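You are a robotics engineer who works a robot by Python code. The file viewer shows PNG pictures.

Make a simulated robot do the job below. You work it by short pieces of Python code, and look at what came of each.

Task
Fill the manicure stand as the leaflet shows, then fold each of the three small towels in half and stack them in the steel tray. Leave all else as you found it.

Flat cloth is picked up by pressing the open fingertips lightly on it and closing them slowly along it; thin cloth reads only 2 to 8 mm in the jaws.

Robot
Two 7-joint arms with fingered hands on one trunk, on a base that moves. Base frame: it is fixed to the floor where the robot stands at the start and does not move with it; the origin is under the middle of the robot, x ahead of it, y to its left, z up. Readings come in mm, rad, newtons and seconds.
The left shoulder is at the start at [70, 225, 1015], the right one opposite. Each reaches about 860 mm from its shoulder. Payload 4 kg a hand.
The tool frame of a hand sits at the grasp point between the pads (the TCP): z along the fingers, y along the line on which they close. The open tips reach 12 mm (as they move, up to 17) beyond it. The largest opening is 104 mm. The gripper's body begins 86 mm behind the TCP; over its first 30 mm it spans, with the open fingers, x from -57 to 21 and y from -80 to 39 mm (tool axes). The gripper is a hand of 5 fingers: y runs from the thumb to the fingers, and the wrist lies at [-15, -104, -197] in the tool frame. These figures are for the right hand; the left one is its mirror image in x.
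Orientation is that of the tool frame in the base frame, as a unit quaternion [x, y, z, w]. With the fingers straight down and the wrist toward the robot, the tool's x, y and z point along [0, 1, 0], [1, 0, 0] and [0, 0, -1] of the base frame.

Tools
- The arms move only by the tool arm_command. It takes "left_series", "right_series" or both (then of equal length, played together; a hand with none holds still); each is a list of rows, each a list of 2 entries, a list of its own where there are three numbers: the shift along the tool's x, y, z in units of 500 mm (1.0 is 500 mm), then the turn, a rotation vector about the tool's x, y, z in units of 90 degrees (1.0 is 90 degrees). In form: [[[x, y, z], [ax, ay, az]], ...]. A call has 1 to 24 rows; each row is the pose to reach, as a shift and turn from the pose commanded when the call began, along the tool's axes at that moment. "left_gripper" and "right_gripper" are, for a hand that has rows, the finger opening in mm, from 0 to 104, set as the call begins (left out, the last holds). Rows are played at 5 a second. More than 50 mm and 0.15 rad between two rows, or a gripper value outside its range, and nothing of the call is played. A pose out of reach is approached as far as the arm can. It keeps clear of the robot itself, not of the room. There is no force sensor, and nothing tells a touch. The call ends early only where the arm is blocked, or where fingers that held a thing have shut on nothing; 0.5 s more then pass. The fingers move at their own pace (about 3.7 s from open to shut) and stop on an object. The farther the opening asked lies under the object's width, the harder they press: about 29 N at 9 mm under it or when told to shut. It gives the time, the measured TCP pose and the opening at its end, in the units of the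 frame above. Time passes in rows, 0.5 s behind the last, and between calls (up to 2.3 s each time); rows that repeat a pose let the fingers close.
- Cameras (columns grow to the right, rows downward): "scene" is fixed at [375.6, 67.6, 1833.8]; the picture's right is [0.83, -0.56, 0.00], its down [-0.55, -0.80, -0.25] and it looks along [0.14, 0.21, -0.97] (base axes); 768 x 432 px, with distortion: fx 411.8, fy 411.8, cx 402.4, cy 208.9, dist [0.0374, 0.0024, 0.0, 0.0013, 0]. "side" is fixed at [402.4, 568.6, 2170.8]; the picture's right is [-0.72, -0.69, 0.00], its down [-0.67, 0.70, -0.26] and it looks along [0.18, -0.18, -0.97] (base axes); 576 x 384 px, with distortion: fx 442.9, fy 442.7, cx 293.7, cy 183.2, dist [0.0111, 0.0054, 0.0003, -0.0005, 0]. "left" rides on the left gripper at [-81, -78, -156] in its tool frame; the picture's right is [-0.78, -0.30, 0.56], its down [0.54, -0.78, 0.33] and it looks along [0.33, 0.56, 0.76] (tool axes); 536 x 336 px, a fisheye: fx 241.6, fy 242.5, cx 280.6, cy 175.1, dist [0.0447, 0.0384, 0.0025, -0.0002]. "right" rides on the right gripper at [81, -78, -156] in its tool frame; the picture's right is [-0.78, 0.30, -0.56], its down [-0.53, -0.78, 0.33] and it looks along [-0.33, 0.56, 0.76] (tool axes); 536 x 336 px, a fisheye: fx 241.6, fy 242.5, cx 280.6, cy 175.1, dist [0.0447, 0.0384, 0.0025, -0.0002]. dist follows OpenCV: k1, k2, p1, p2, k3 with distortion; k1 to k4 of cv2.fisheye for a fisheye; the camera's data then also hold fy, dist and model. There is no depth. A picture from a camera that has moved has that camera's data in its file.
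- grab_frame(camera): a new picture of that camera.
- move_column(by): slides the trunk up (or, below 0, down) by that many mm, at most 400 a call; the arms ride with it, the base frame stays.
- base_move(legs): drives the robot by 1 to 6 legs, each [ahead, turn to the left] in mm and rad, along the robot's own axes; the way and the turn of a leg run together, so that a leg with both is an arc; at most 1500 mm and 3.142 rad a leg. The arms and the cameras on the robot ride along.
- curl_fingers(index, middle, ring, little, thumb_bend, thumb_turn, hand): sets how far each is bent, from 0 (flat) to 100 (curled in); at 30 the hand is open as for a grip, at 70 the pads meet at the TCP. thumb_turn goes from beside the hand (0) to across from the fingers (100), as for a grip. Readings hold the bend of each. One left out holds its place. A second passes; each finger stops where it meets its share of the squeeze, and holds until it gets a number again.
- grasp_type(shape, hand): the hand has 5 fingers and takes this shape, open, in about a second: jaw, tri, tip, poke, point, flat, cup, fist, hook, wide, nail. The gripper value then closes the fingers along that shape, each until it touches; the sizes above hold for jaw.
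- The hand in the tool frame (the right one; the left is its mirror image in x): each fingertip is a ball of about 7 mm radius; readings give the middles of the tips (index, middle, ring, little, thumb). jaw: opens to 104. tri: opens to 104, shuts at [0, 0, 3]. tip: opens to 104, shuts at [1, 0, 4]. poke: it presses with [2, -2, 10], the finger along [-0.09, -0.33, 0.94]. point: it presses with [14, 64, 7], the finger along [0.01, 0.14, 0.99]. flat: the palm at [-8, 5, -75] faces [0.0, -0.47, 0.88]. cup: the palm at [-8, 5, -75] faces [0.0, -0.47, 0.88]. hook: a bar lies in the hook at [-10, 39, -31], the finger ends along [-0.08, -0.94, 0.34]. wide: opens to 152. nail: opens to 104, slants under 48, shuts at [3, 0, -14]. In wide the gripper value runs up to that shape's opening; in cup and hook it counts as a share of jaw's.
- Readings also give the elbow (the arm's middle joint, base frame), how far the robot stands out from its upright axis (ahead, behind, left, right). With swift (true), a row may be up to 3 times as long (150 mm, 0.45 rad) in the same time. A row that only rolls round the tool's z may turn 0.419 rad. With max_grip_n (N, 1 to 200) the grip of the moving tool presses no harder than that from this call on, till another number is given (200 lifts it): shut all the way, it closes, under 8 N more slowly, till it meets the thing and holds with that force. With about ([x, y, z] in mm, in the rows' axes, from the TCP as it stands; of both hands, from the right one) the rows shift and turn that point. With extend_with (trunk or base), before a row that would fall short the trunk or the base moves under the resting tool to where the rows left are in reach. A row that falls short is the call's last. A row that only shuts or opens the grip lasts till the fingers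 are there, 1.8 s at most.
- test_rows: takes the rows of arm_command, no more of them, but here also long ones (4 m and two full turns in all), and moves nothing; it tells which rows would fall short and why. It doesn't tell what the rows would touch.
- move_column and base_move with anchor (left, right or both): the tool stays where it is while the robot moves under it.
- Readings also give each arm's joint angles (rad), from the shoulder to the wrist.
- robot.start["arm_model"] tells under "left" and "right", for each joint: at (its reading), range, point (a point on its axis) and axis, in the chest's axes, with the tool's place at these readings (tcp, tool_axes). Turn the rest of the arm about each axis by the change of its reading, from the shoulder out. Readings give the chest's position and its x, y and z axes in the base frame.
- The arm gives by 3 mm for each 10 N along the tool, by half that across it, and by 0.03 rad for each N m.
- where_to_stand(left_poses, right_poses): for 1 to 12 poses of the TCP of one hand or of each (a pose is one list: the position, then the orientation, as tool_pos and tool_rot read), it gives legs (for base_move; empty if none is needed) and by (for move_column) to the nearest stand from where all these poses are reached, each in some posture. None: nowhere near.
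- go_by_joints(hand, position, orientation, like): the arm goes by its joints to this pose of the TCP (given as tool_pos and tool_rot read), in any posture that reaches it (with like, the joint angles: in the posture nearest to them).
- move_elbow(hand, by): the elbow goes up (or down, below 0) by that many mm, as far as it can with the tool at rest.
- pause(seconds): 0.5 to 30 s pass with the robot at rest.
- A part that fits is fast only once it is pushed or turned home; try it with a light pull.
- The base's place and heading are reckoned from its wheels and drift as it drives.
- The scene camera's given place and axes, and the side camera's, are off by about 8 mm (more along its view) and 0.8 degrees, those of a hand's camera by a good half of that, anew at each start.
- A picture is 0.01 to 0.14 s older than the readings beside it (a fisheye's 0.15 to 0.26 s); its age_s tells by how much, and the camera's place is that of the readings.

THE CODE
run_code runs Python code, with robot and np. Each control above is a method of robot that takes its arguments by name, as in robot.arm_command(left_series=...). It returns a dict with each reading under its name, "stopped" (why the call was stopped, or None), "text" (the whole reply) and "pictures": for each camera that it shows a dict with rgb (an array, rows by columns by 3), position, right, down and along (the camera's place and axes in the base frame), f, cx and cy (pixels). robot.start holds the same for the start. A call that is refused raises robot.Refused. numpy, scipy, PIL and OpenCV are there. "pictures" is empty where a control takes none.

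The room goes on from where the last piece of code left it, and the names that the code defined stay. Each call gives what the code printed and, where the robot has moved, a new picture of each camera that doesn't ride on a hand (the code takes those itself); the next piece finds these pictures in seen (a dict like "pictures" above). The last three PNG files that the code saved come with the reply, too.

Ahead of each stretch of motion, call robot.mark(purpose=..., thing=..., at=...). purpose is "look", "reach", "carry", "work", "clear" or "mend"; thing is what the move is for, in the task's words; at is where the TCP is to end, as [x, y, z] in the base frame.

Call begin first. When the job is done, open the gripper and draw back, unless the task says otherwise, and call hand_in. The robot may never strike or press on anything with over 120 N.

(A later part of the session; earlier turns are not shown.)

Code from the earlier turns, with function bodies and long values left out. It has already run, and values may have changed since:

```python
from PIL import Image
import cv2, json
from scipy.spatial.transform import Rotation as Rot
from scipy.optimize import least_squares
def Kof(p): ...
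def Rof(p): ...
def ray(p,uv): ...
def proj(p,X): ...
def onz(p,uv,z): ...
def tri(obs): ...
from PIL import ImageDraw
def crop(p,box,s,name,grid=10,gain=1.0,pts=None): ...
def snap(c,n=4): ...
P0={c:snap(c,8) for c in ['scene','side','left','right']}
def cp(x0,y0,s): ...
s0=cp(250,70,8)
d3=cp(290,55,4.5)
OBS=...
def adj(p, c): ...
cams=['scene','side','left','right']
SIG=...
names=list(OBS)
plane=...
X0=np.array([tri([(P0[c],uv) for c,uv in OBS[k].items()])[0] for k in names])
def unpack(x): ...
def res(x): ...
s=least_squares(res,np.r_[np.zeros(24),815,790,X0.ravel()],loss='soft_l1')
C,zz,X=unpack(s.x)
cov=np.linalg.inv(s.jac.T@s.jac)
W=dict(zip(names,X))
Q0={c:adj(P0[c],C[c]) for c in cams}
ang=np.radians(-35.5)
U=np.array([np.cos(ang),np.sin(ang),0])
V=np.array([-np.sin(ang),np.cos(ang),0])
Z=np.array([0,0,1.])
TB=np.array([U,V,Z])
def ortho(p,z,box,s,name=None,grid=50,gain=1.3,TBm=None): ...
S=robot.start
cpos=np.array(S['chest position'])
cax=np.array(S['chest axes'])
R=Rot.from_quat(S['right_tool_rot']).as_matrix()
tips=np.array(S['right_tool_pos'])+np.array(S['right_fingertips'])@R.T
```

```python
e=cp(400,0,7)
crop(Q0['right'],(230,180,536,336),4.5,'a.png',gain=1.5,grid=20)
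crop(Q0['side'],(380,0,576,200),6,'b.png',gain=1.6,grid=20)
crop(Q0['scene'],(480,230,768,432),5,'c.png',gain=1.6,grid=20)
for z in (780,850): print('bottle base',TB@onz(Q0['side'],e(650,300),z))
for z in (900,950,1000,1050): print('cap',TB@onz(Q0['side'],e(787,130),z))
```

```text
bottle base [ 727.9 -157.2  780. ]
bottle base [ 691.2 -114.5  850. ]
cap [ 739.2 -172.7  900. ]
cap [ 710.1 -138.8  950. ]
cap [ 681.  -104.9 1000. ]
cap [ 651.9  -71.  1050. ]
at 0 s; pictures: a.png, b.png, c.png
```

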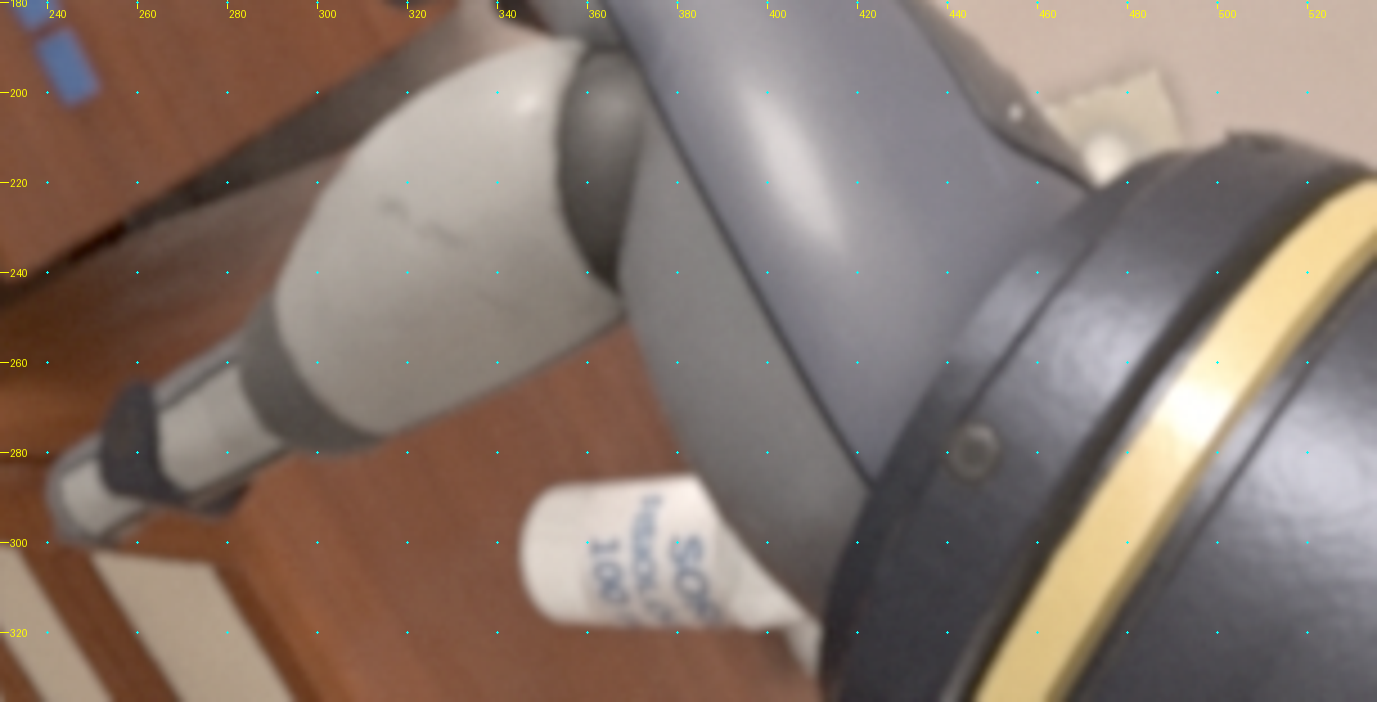

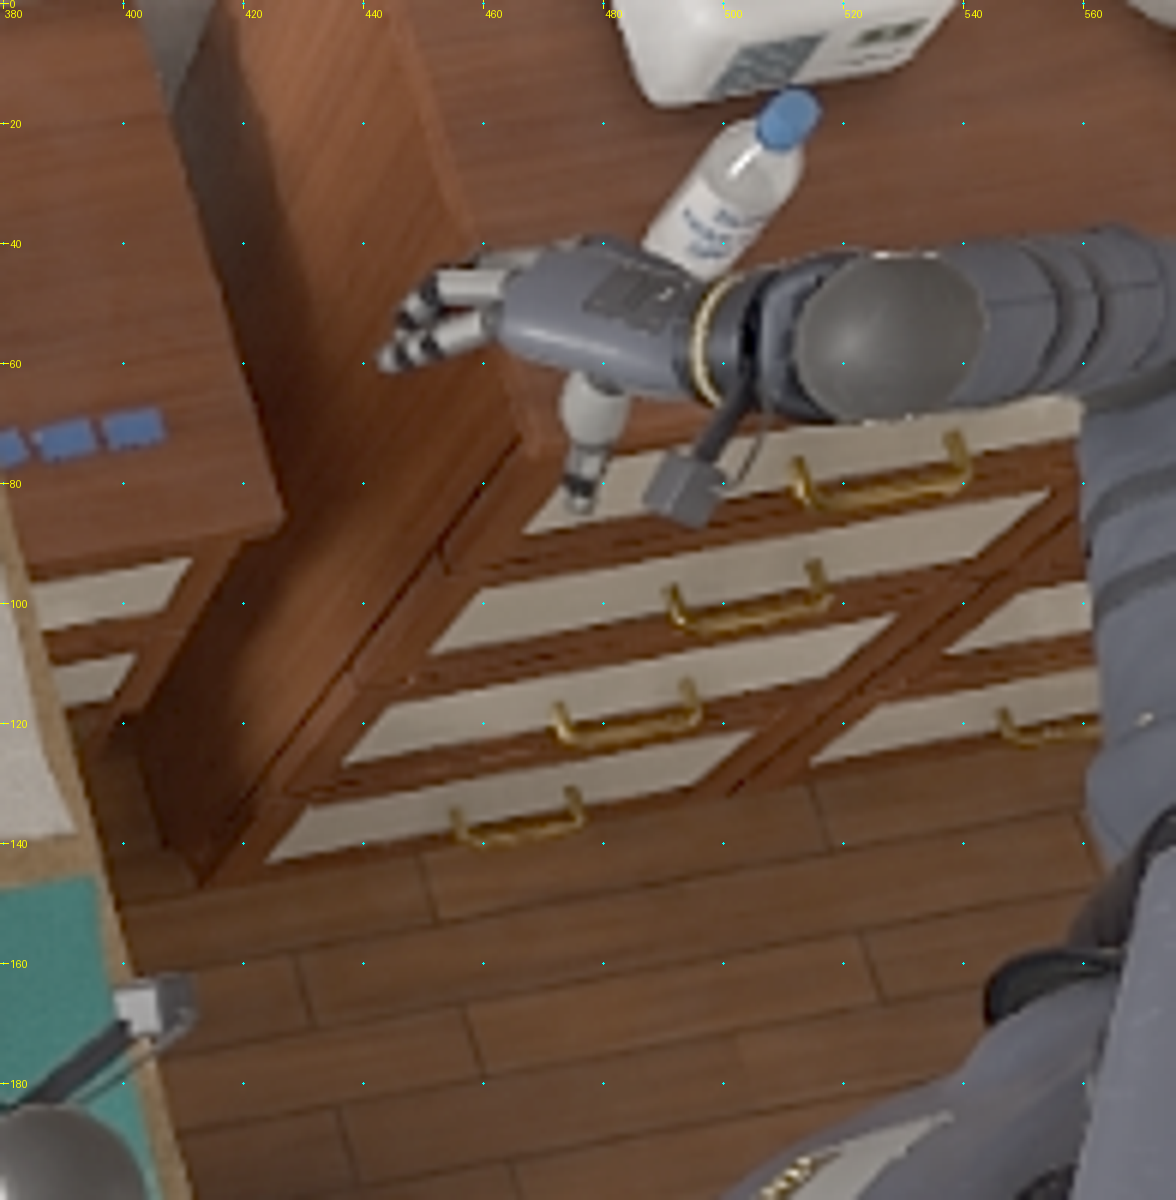

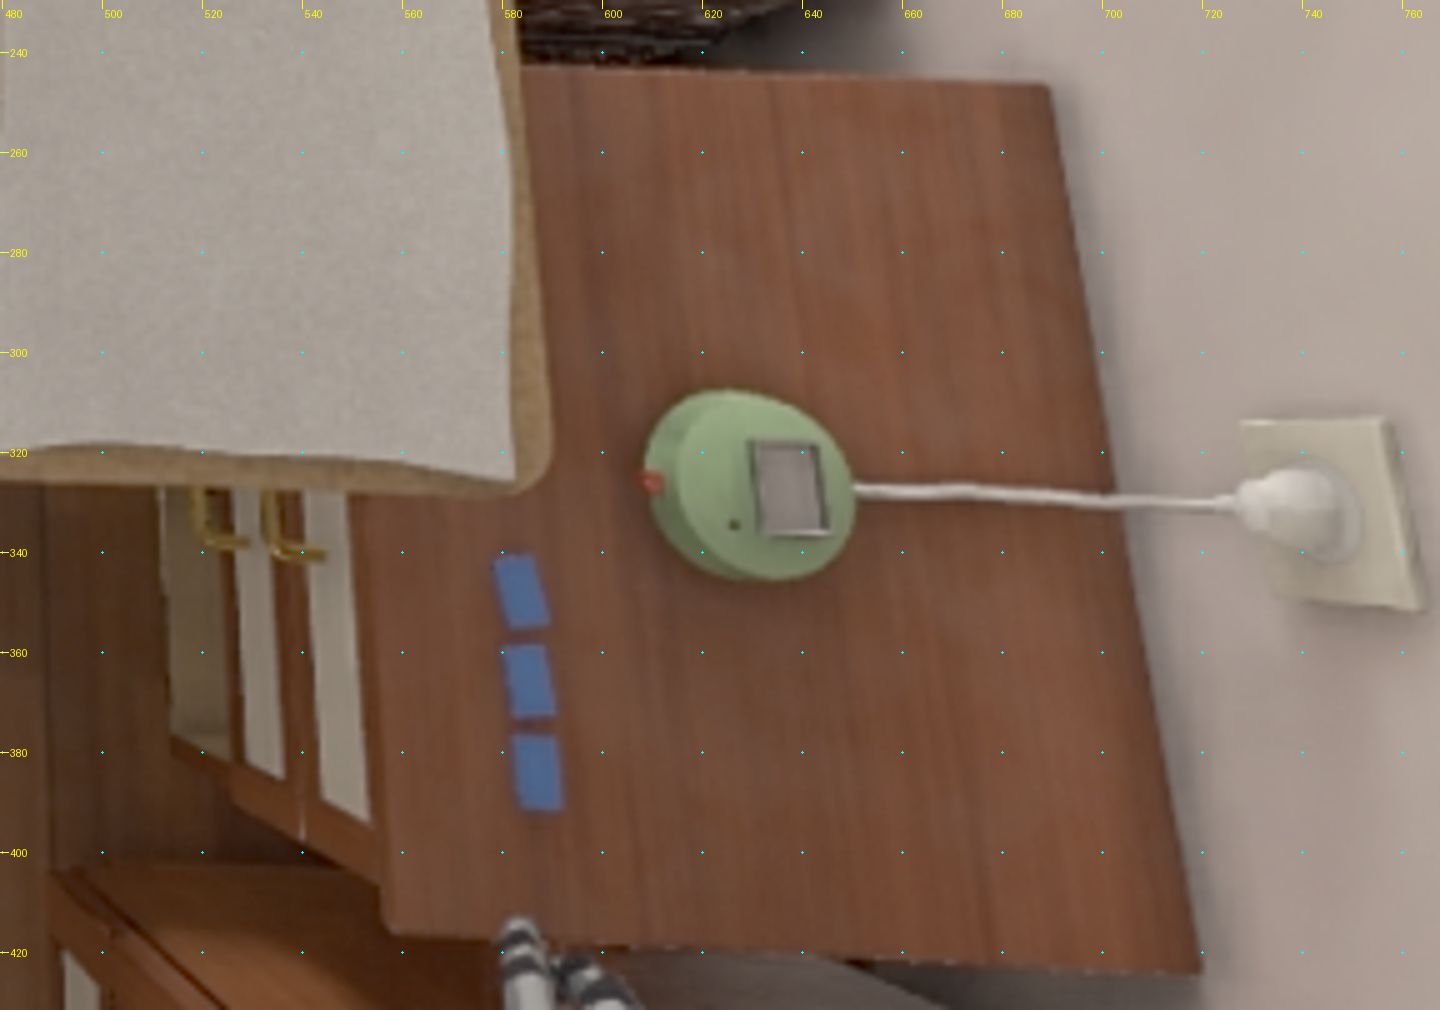

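```python
rr=cp(230,180,4.5); sd=cp(380,0,6); s3=cp(480,230,5)
X,er=tri([(Q0['right'],rr(213,566)),(Q0['side'],sd(556,463))]); print('panel corner?',TB@X,er)
X,er=tri([(Q0['right'],rr(93,556)),(Q0['side'],sd(524,534))]); print('panel corner2?',TB@X,er)
X,er=tri([(Q0['right'],rr(680,560)),(Q0['side'],sd(728,225))]); print('label',TB@X,er)
X,er=tri([(Q0['scene'],s3(388,933)),(Q0['side'],sd(284,527))]); print('nightstand',TB@X,er)
for z in (750,780,810): print('bottle base',TB@onz(Q0['right'],rr(560,555),z))
# arm model in the upright trunk frame (origin on the floor under the robot, trunk at start height)
AM={}
for h in ['left','right']:
    m=S['arm_model'][h]
    AM[h]=dict(q0=np.array(m['at']),rng=np.array(m['range']),pt=cpos+np.array(m['point'])@cax,ax=np.array(m['axis'])@cax,tcp=cpos+np.array(m['tcp'])@cax,R=(np.array(m['tool_axes'])@cax).T)
    AM[h]['ax']/=np.linalg.norm(AM[h]['ax'],axis=1)[:,None]
    AM[h]['R']=Rot.from_matrix(AM[h]['R']).as_matrix()
def fk(h,q):
    m=AM[h]; R=np.eye(3); t=np.zeros(3); pts=[]
    for i in range(7):
        pts.append(R@m['pt'][i]+t)
        Ri=Rot.from_rotvec(m['ax'][i]*(q[i]-m['q0'][i])).as_matrix()
        t=t+R@(m['pt'][i]-Ri@m['pt'][i]); R=R@Ri
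    return R@m['tcp']+t,R@m['R'],np.array(pts)
def ik(h,p,R,q0=None):
    m=AM[h]; q0=m['q0'] if q0 is None else q0
    def f(q):
        a,b,_=fk(h,q); return np.r_[a-p,200*Rot.from_matrix(b@R.T).as_rotvec(),.3*(q-q0)]
    s=least_squares(f,np.clip(q0,m['rng'][:,0]+.03,m['rng'][:,1]-.03),bounds=(m['rng'][:,0]+.02,m['rng'][:,1]-.02))
    return s.x,np.linalg.norm(s.fun[:6])
def Rdown(yaw):  # tool y at this heading (rad), z down
    y=np.array([np.cos(yaw),np.sin(yaw),0]); z=np.array([0,0,-1.]); return np.array([np.cross(y,z),y,z]).T
tg={'right':[('jar',509,634,835,0),('B5',420,655,850,0),('oil',490,553,860,0),('B2',288,655,865,0),('silver',680,760,865,0),('green',653,686,850,0),('F4',374,595,855,0),('wR',672,405,793,10),('tR',398,405,793,10),('pR',125,405,793,10),('trR',135,690,830,10),('trR',135,570,830,10)],
'left':[('lid',17,861,808,0),('B5',420,655,870,0),('B5',420,655,870,-25),('pink',167,826,878,0),('yellow',-50,814,855,0),('orange',-78,764,855,0),('F5',420,595,855,0),('wL',465,405,793,-10),('tL',190,405,793,-10),('pL',-82,405,793,-10),('trL',-72,690,830,-10)]}
def chk(bu,bv,hd,dz):
    c,s_=np.cos(np.radians(hd)),np.sin(np.radians(hd))
    for h in tg:
        for n,u,v,z,yw in tg[h]:
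            p=np.array([c*(u-bu)+s_*(v-bv),-s_*(u-bu)+c*(v-bv),z-dz])
            q,er=ik(h,p,Rdown(np.radians(90+yw-hd))); pts=fk(h,q)[2]
            print(h,n,round(er,1),np.round(q,2).tolist(),'elbow',pts[3],'wrist',pts[5])
chk(270,90,90,0)
```

```text
panel corner? [645.7 -90.1 705.4] [array([-0.4,  0. ]), array([ 0.1, -0.2])]
panel corner2? [594.1 -46.  727.7] [array([-0.1,  0.1]), array([-0., -0.])]
label [ 673.4 -108.1  910.8] [array([0.4, 1.1]), array([-0.5, -0. ])]
nightstand [674.5  45.1 612.5] [array([ 0., -0.]), array([0., 0.])]
bottle base [ 783.1 -193.3  750. ]
bottle base [ 754.7 -169.8  780. ]
bottle base [ 726.4 -146.4  810. ]
right jar 0.0 [1.12, 0.96, -0.96, 2.03, 0.92, -1.5, 0.91] elbow [ 256.7 -486.7  937.7] wrist [ 439.6 -254.  1032.2]
right B5 0.0 [1.24, 0.69, -1.05, 1.93, 0.85, -1.63, 1.02] elbow [ 324.2 -421.6  937.3] wrist [ 460.6 -165.  1047.2]
right oil 0.0 [1.14, 1.04, -0.91, 2.32, 1.0, -1.65, 1.09] elbow [ 239.6 -501.3  950.2] wrist [ 358.6 -235.  1057.2]
right B2 0.0 [1.35, 0.33, -1.16, 1.76, 0.78, -1.74, 1.19] elbow [ 382.7 -313.6  954. ] wrist [ 460.6  -33.  1062.2]
right silver 0.0 [1.25, 0.92, -0.88, 1.28, 1.09, -1.3, 0.24] elbow [ 276.7 -477.3  960.5] wrist [ 565.6 -424.9 1062.2]
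right green 0.0 [1.12, 1.12, -0.87, 1.68, 1.12, -1.3, 0.47] elbow [ 218.2 -514.8  957. ] wrist [ 491.6 -398.  1047.2]
right F4 0.0 [1.25, 0.61, -1.08, 2.12, 0.84, -1.79, 1.22] elbow [ 338.9 -400.4  935.9] wrist [ 400.6 -119.  1052.2]
right wR 0.0 [1.36, 2.11, -1.55, 2.45, 1.37, -0.76, 0.24] elbow [ -79.2 -518.3 1046.5] wrist [ 214.8 -434.9  990.2]
right tR 58.2 [2.52, 0.24, -2.55, 2.49, 1.16, -0.66, 2.03] elbow [ 271.3 -291.1 1268.6] wrist [ 290.7 -125.4 1006.5]
right pR 0.0 [1.33, -0.18, -1.54, 2.05, 0.77, -1.99, 1.85] elbow [ 381.9 -145.   940. ] wrist [214.8 112.1 990.2]
right trR 0.0 [1.38, -0.07, -1.26, 1.26, 0.72, -1.5, 1.05] elbow [ 392.9 -181.5  958.7] wrist [ 499.8  102.1 1027.2]
right trR 0.0 [1.33, -0.03, -1.31, 1.71, 0.7, -1.76, 1.33] elbow [ 390.9 -196.1  940.8] wrist [ 379.8  102.1 1027.2]
left lid 0.0 [1.42, 0.47, -1.23, 0.86, 1.05, -1.08, 0.4] elbow [370.5 357.2 975.6] wrist [ 666.5  268.  1005.2]
left B5 0.0 [1.56, -0.13, -1.39, 1.3, 0.87, -1.62, 1.35] elbow [ 394.9  164.  1014.8] wrist [ 460.6 -135.  1067.2]
left B5 0.0 [1.52, -0.01, -1.34, 1.38, 0.96, -1.4, 0.93] elbow [ 399.5  201.6 1002.8] wrist [ 476.7  -92.3 1067.2]
left pink 0.0 [1.54, 0.3, -1.28, 1.04, 0.97, -1.3, 0.73] elbow [ 391.1  303.4 1009.7] wrist [ 631.5  118.  1075.2]
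left yellow 0.0 [1.43, 0.71, -1.18, 1.13, 1.11, -1.2, 0.39] elbow [330.2 427.  986.6] wrist [ 619.5  334.9 1052.2]
left orange 0.0 [1.38, 0.9, -1.15, 1.38, 1.13, -1.23, 0.45] elbow [287.4 471.8 981.3] wrist [ 569.5  363.  1052.2]
left F5 0.0 [1.52, -0.1, -1.4, 1.53, 0.85, -1.74, 1.51] elbow [ 395.9  171.3 1001. ] wrist [ 400.6 -135.  1052.2]
left wL 0.0 [1.35, -0.32, -1.55, 1.86, 0.76, -1.94, 1.82] elbow [370.  103.5 947.4] wrist [ 214.7 -162.1  990.2]
left tL 41.0 [1.79, 0.46, -1.82, 2.49, 1.09, -1.55, 1.9] elbow [ 367.7  355.1 1075.8] wrist [ 259.2   74.  1000.7]
left pL 17.3 [1.46, 2.01, -1.6, 2.49, 1.33, -0.85, 0.38] elbow [ -50.1  532.8 1027.6] wrist [230.6 405.  990.8]
left trL 0.0 [1.27, 1.12, -1.14, 1.69, 1.22, -1.14, 0.39] elbow [226.7 513.4 975. ] wrist [ 499.7  374.9 1027.2]
at 0 s; pictures: none, as the robot has not moved
```

```python
for z in (840,950,1100): print(z,TB@onz(Q0['side'],(490,17),z),TB@onz(Q0['side'],(530,12),z),TB@onz(Q0['side'],(570,3),z))
crop(Q0['scene'],(190,310,420,432),6,'a.png',gain=1.8,grid=20)
crop(Q0['side'],(400,150,576,340),6,'b.png',gain=1.8,grid=20)
print(tri([(Q0['scene'],(320,421)),(Q0['side'],(510,208))]))
chk(270,100,90,130)
```

```text
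840 [ 792.3 -141.1  840. ] [ 785.3 -281.3  840. ] [ 793.3 -426.8  840. ]
950 [726.8 -72.4 950. ] [ 720.4 -201.1  950. ] [ 727.7 -334.6  950. ]
1100 [ 637.5   21.3 1100. ] [ 631.9  -91.7 1100. ] [ 638.3 -208.9 1100. ]
(array([ 154.6,   10.9, 1032.4]), [array([-2.6,  2.4]), array([-2., -1.])])
right jar 0.0 [0.87, 0.98, -1.08, 2.01, 0.66, -1.24, 1.0] elbow [ 227.4 -489.8  894.8] wrist [ 429.6 -254.   902.2]
right B5 0.0 [0.99, 0.72, -1.15, 1.93, 0.6, -1.42, 1.09] elbow [ 291.3 -428.8  877.8] wrist [ 450.6 -165.   917.2]
right oil 0.0 [0.85, 1.09, -1.09, 2.32, 0.62, -1.38, 1.17] elbow [ 202.8 -508.8  909.2] wrist [ 348.6 -235.   927.2]
right B2 0.0 [1.11, 0.36, -1.27, 1.78, 0.54, -1.58, 1.25] elbow [ 354.7 -323.7  878.8] wrist [450.6 -33.  932.2]
right silver 0.0 [1.01, 0.95, -0.94, 1.31, 1.05, -1.02, 0.29] elbow [ 250.9 -483.6  916.2] wrist [ 555.6 -424.9  932.2]
right green 0.0 [0.9, 1.14, -0.99, 1.68, 0.98, -0.98, 0.56] elbow [ 195.4 -518.5  928.7] wrist [ 481.6 -398.   917.2]
right F4 0.0 [0.98, 0.65, -1.21, 2.11, 0.53, -1.59, 1.26] elbow [ 300.1 -411.1  867.4] wrist [ 390.6 -119.   922.2]
right wR 0.0 [1.08, 1.91, -1.85, 2.32, 0.52, -0.38, 0.87] elbow [ -13.8 -542.5 1053.1] wrist [ 204.8 -434.9  860.2]
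right tR 25.8 [1.7, 0.4, -2.55, 2.49, 0.3, -1.35, 2.32] elbow [ 377.7 -344.  1036.9] wrist [ 228.3 -147.   848.7]
right pR 0.0 [0.89, -0.1, -1.68, 1.94, 0.26, -1.9, 1.65] elbow [ 321.1 -171.   806.6] wrist [204.8 112.1 860.2]
right trR 0.0 [1.15, -0.06, -1.37, 1.24, 0.53, -1.33, 1.12] elbow [ 371.8 -185.1  885.8] wrist [489.8 102.1 897.2]
right trR 0.0 [1.07, 0.0, -1.45, 1.67, 0.44, -1.61, 1.36] elbow [ 360.9 -206.1  858.8] wrist [369.8 102.1 897.2]
left lid 0.0 [1.23, 0.45, -1.27, 0.81, 0.99, -0.86, 0.44] elbow [359.9 350.1 916.7] wrist [656.5 268.  875.2]
left B5 0.0 [1.31, -0.11, -1.49, 1.32, 0.65, -1.51, 1.43] elbow [384.9 168.5 931.5] wrist [ 450.6 -135.   937.2]
left B5 0.0 [1.28, 0.01, -1.45, 1.41, 0.73, -1.26, 1.0] elbow [387.1 207.6 922.8] wrist [466.7 -92.3 937.2]
left pink 0.0 [1.32, 0.33, -1.34, 1.1, 0.83, -1.14, 0.84] elbow [380.1 313.3 941.7] wrist [621.5 118.  945.2]
left yellow 0.0 [1.22, 0.73, -1.23, 1.15, 1.02, -0.96, 0.47] elbow [314.5 431.6 932.1] wrist [609.5 335.  922.2]
left orange 0.0 [1.16, 0.92, -1.22, 1.39, 1.01, -0.97, 0.54] elbow [270.3 475.6 935. ] wrist [559.5 363.  922.2]
left F5 0.0 [1.25, -0.09, -1.53, 1.52, 0.6, -1.63, 1.56] elbow [380.2 175.2 911.8] wrist [ 390.6 -135.   922.2]
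left wL 0.0 [1.0, -0.26, -1.75, 1.76, 0.4, -1.82, 1.77] elbow [332.8 120.4 843.7] wrist [ 204.7 -162.1  860.2]
left tL 7.9 [1.01, 0.63, -1.83, 2.49, 0.2, -1.71, 1.69] elbow [302.7 402.7 861.2] wrist [210.5 106.1 856.9]
left pL 0.0 [1.26, 1.84, -2.04, 2.43, 0.35, -0.56, 1.03] elbow [   0.1  547.9 1027.6] wrist [204.7 384.9 860.2]
left trL 0.0 [1.06, 1.11, -1.25, 1.66, 1.06, -0.85, 0.48] elbow [214.8 512.8 940.6] wrist [489.7 374.9 897.2]
at 0 s; pictures: a.png, b.png
```

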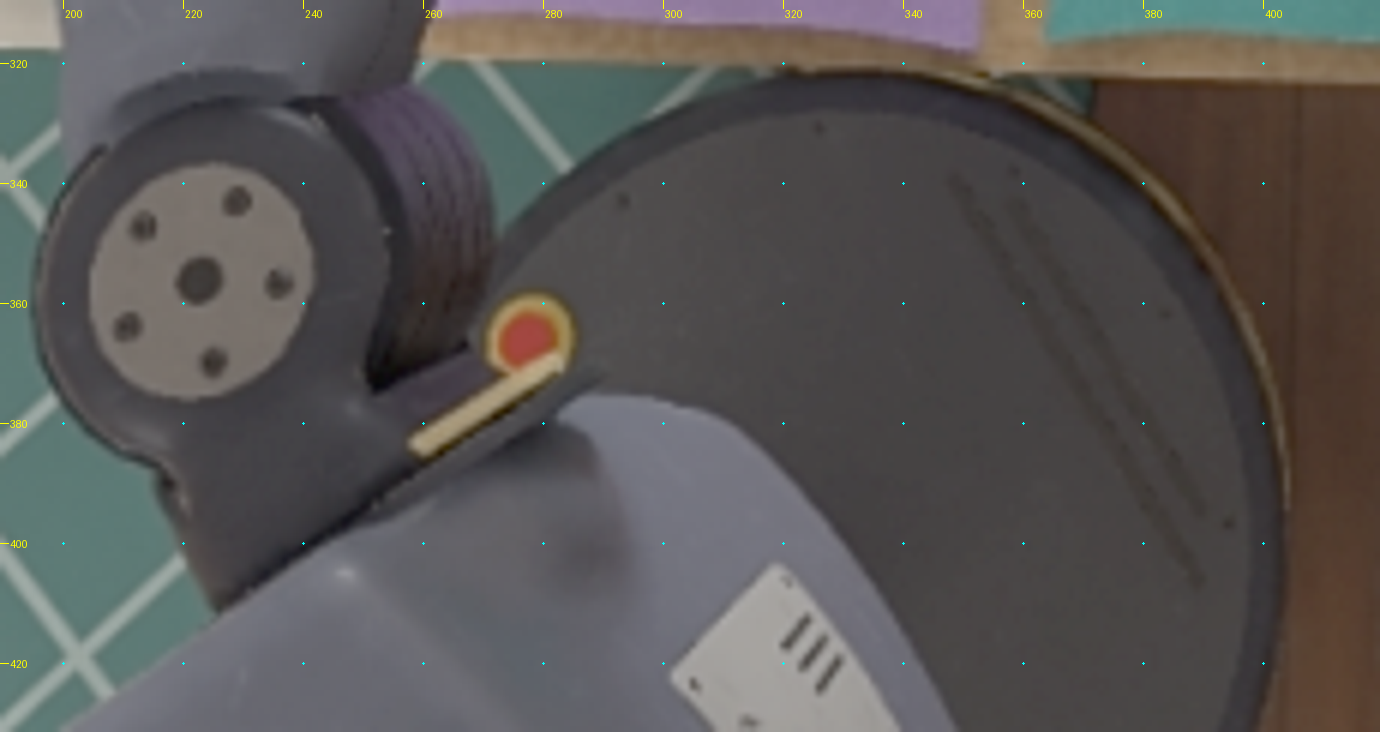

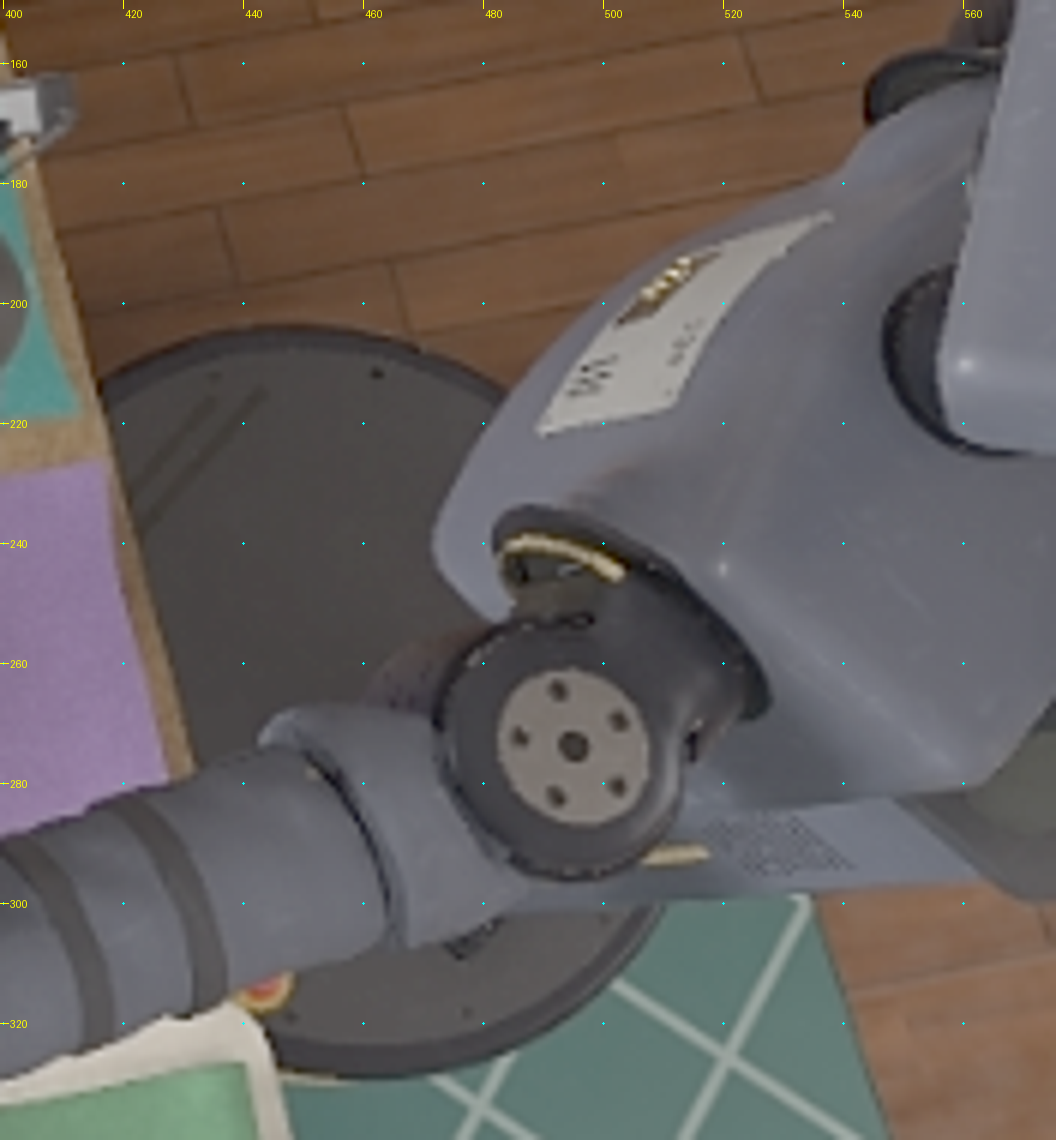

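```python
def T2B(u,v,z): return u*U+v*V+z*Z
def show(r,keys=None):
    print('t',r.get('time'),'stopped',r['stopped'])
    for h in ['left','right']:
        if h+'_tool_pos' in r:
            R=Rot.from_quat(r[h+'_tool_rot']).as_matrix(); Rt=TB@R
            print(h,TB@np.array(r[h+'_tool_pos']),'yaw',round(np.degrees(np.arctan2(Rt[1,1],Rt[0,1]))-90,1),'z-axis',np.round(Rt[:,2],3).tolist(),'w',r[h+'_width'],r[h+'_shape'],'q',r[h+'_joint angles'])
    print('chest',TB@np.array(r['chest position']),np.round(TB@np.array(r['chest axes'][2]),4).tolist(),r['robot x, y, heading'],r['trunk travel left (down, up)'])
robot.mark(purpose='reach',thing='jar for the manicure stand',at=T2B(520,586,1090).tolist())
r=robot.move_column(by=130); show(r)
r=robot.base_move(legs=[[0,-0.30],[283,0],[0,1.25]]); show(r); print(r['text']); LAST=r
```

```text
t 2.2 stopped None
left [ 252.6  507.9 1141. ] yaw -53.7 z-axis [-0.016, 0.049, -0.999] w 103.8 jaw q [1.616, 1.168, -0.967, 2.077, 1.351, -1.709, 0.82]
right [ 561.1   67.8 1084.8] yaw -54.6 z-axis [0.049, 0.038, -0.998] w 103.8 jaw q [1.372, 1.004, -0.805, 2.232, 1.159, -1.798, 0.983]
chest [  37.4  -14.2 1150.7] [0.0327, -0.0124, 0.9994] [1.8, 1.7, 0.001] [-640.0, 300.0]
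t 8.9 stopped None
left [  -9.3  584.9 1141.3] yaw 1.3 z-axis [-0.048, 0.018, -0.999] w 103.8 jaw q [1.637, 1.059, -1.002, 2.009, 1.306, -1.742, 0.833]
right [ 527.7  585.6 1085.5] yaw 0.7 z-axis [-0.005, 0.055, -0.998] w 103.8 jaw q [1.335, 1.037, -0.799, 2.149, 1.162, -1.726, 0.897]
chest [ 276.    88.  1145.8] [0.0113, 0.0006, 0.9999] [266.2, -81.6, 0.963] [-640.0, 300.0]
time: 8.9
left_tool_pos: [332.1, 481.6, 1141.3]
left_tool_rot: [0.294, 0.956, 0.016, -0.02]
left_width: 103.8
left_shape: jaw
left_bend: [30.0, 30.0, 30.0, 30.0, 30.0, 97.0]
left_fingertips: [[-5.9, 58.9, 3.0], [11.0, 59.1, 4.7], [27.7, 60.2, 1.2], [42.4, 57.0, -19.1], [-0.5, -58.7, 2.1]]
left_joint angles: [1.637, 1.059, -1.002, 2.009, 1.306, -1.742, 0.833]
left_elbow: [-9.0, 408.0, 1167.0]
right_tool_pos: [769.7, 170.3, 1085.5]
right_tool_rot: [0.299, 0.954, 0.027, 0.006]
right_width: 103.8
right_shape: jaw
right_bend: [30.0, 30.0, 30.0, 30.0, 30.0, 97.0]
right_fingertips: [[5.9, 58.1, 3.0], [-11.4, 58.7, 3.4], [-28.3, 59.2, 0.5], [-43.2, 56.9, -19.1], [0.2, -58.9, 2.0]]
right_joint angles: [1.335, 1.037, -0.799, 2.149, 1.162, -1.726, 0.897]
right_elbow: [819.0, -165.0, 1116.0]
trunk travel left (down, up): [-640.0, 300.0]
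robot x, y, heading: [266.2, -81.6, 0.963]
stands out: [580.0, 270.0, 570.0, 590.0]
chest position: [275.8, -88.6, 1145.8]
chest axes: [[0.572, 0.8203, -0.0004], [-0.8202, 0.5719, 0.0113], [0.0095, -0.0061, 0.9999]]
at 9 s; pictures: scene, side
```

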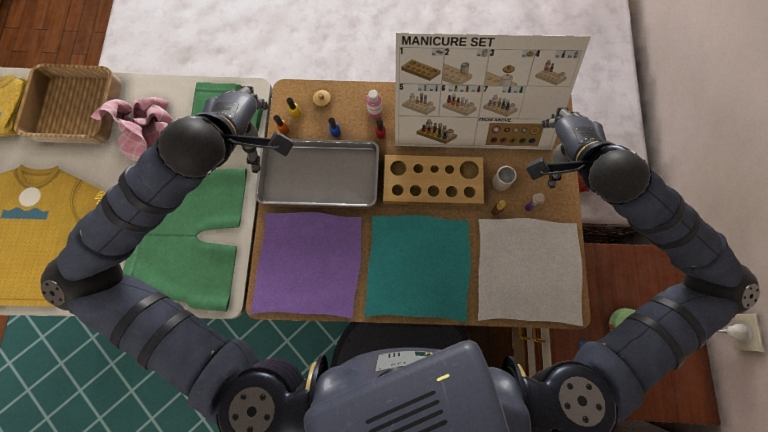

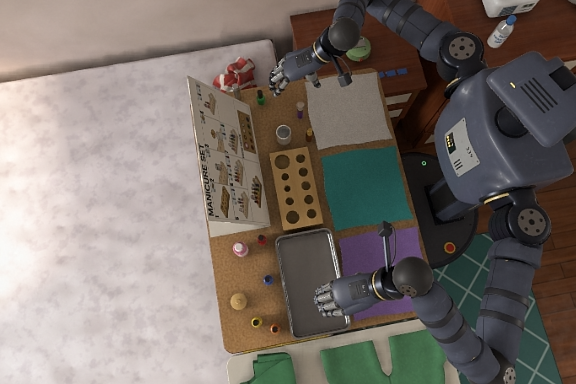

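```python
P1={c:snap(c,8) for c in cams}
for c in ['left','right']: print(c,{k:v for k,v in P1[c].items() if k!='rgb'})
Q1={c:adj(P1[c],C[c]) for c in cams}
WP=np.array(list(W.values()))
crop(Q1['left'],(0,0,536,336),2.7,'a.png',gain=1.3,grid=50,pts=proj(Q1['left'],WP))
crop(Q1['right'],(0,0,536,336),2.7,'b.png',gain=1.3,grid=50,pts=proj(Q1['right'],WP))
crop(Q1['scene'],(240,70,600,330),4,'c.png',gain=1.3,grid=20,pts=proj(Q1['scene'],WP))
```

```text
left {'position': array([ 359.6,  365.9, 1291.6]), 'right': array([ 0.5, -0.7, -0.6]), 'down': array([-0.9, -0.3, -0.3]), 'along': array([ 0. ,  0.7, -0.7]), 'f': 241.6, 'cx': 280.6, 'cy': 175.1, 'fy': 242.5, 'dist': array([ 0.,  0.,  0., -0.]), 'model': 'fisheye', 'age_s': 0.209}
right {'position': array([ 654.2,  145.9, 1237.7]), 'right': array([ 0.8, -0.2,  0.6]), 'down': array([ 0. , -0.9, -0.4]), 'along': array([ 0.6,  0.3, -0.7]), 'f': 241.6, 'cx': 280.6, 'cy': 175.1, 'fy': 242.5, 'dist': array([ 0.,  0.,  0., -0.]), 'model': 'fisheye', 'age_s': 0.163}
at 9 s; pictures: a.png, b.png, c.png
```

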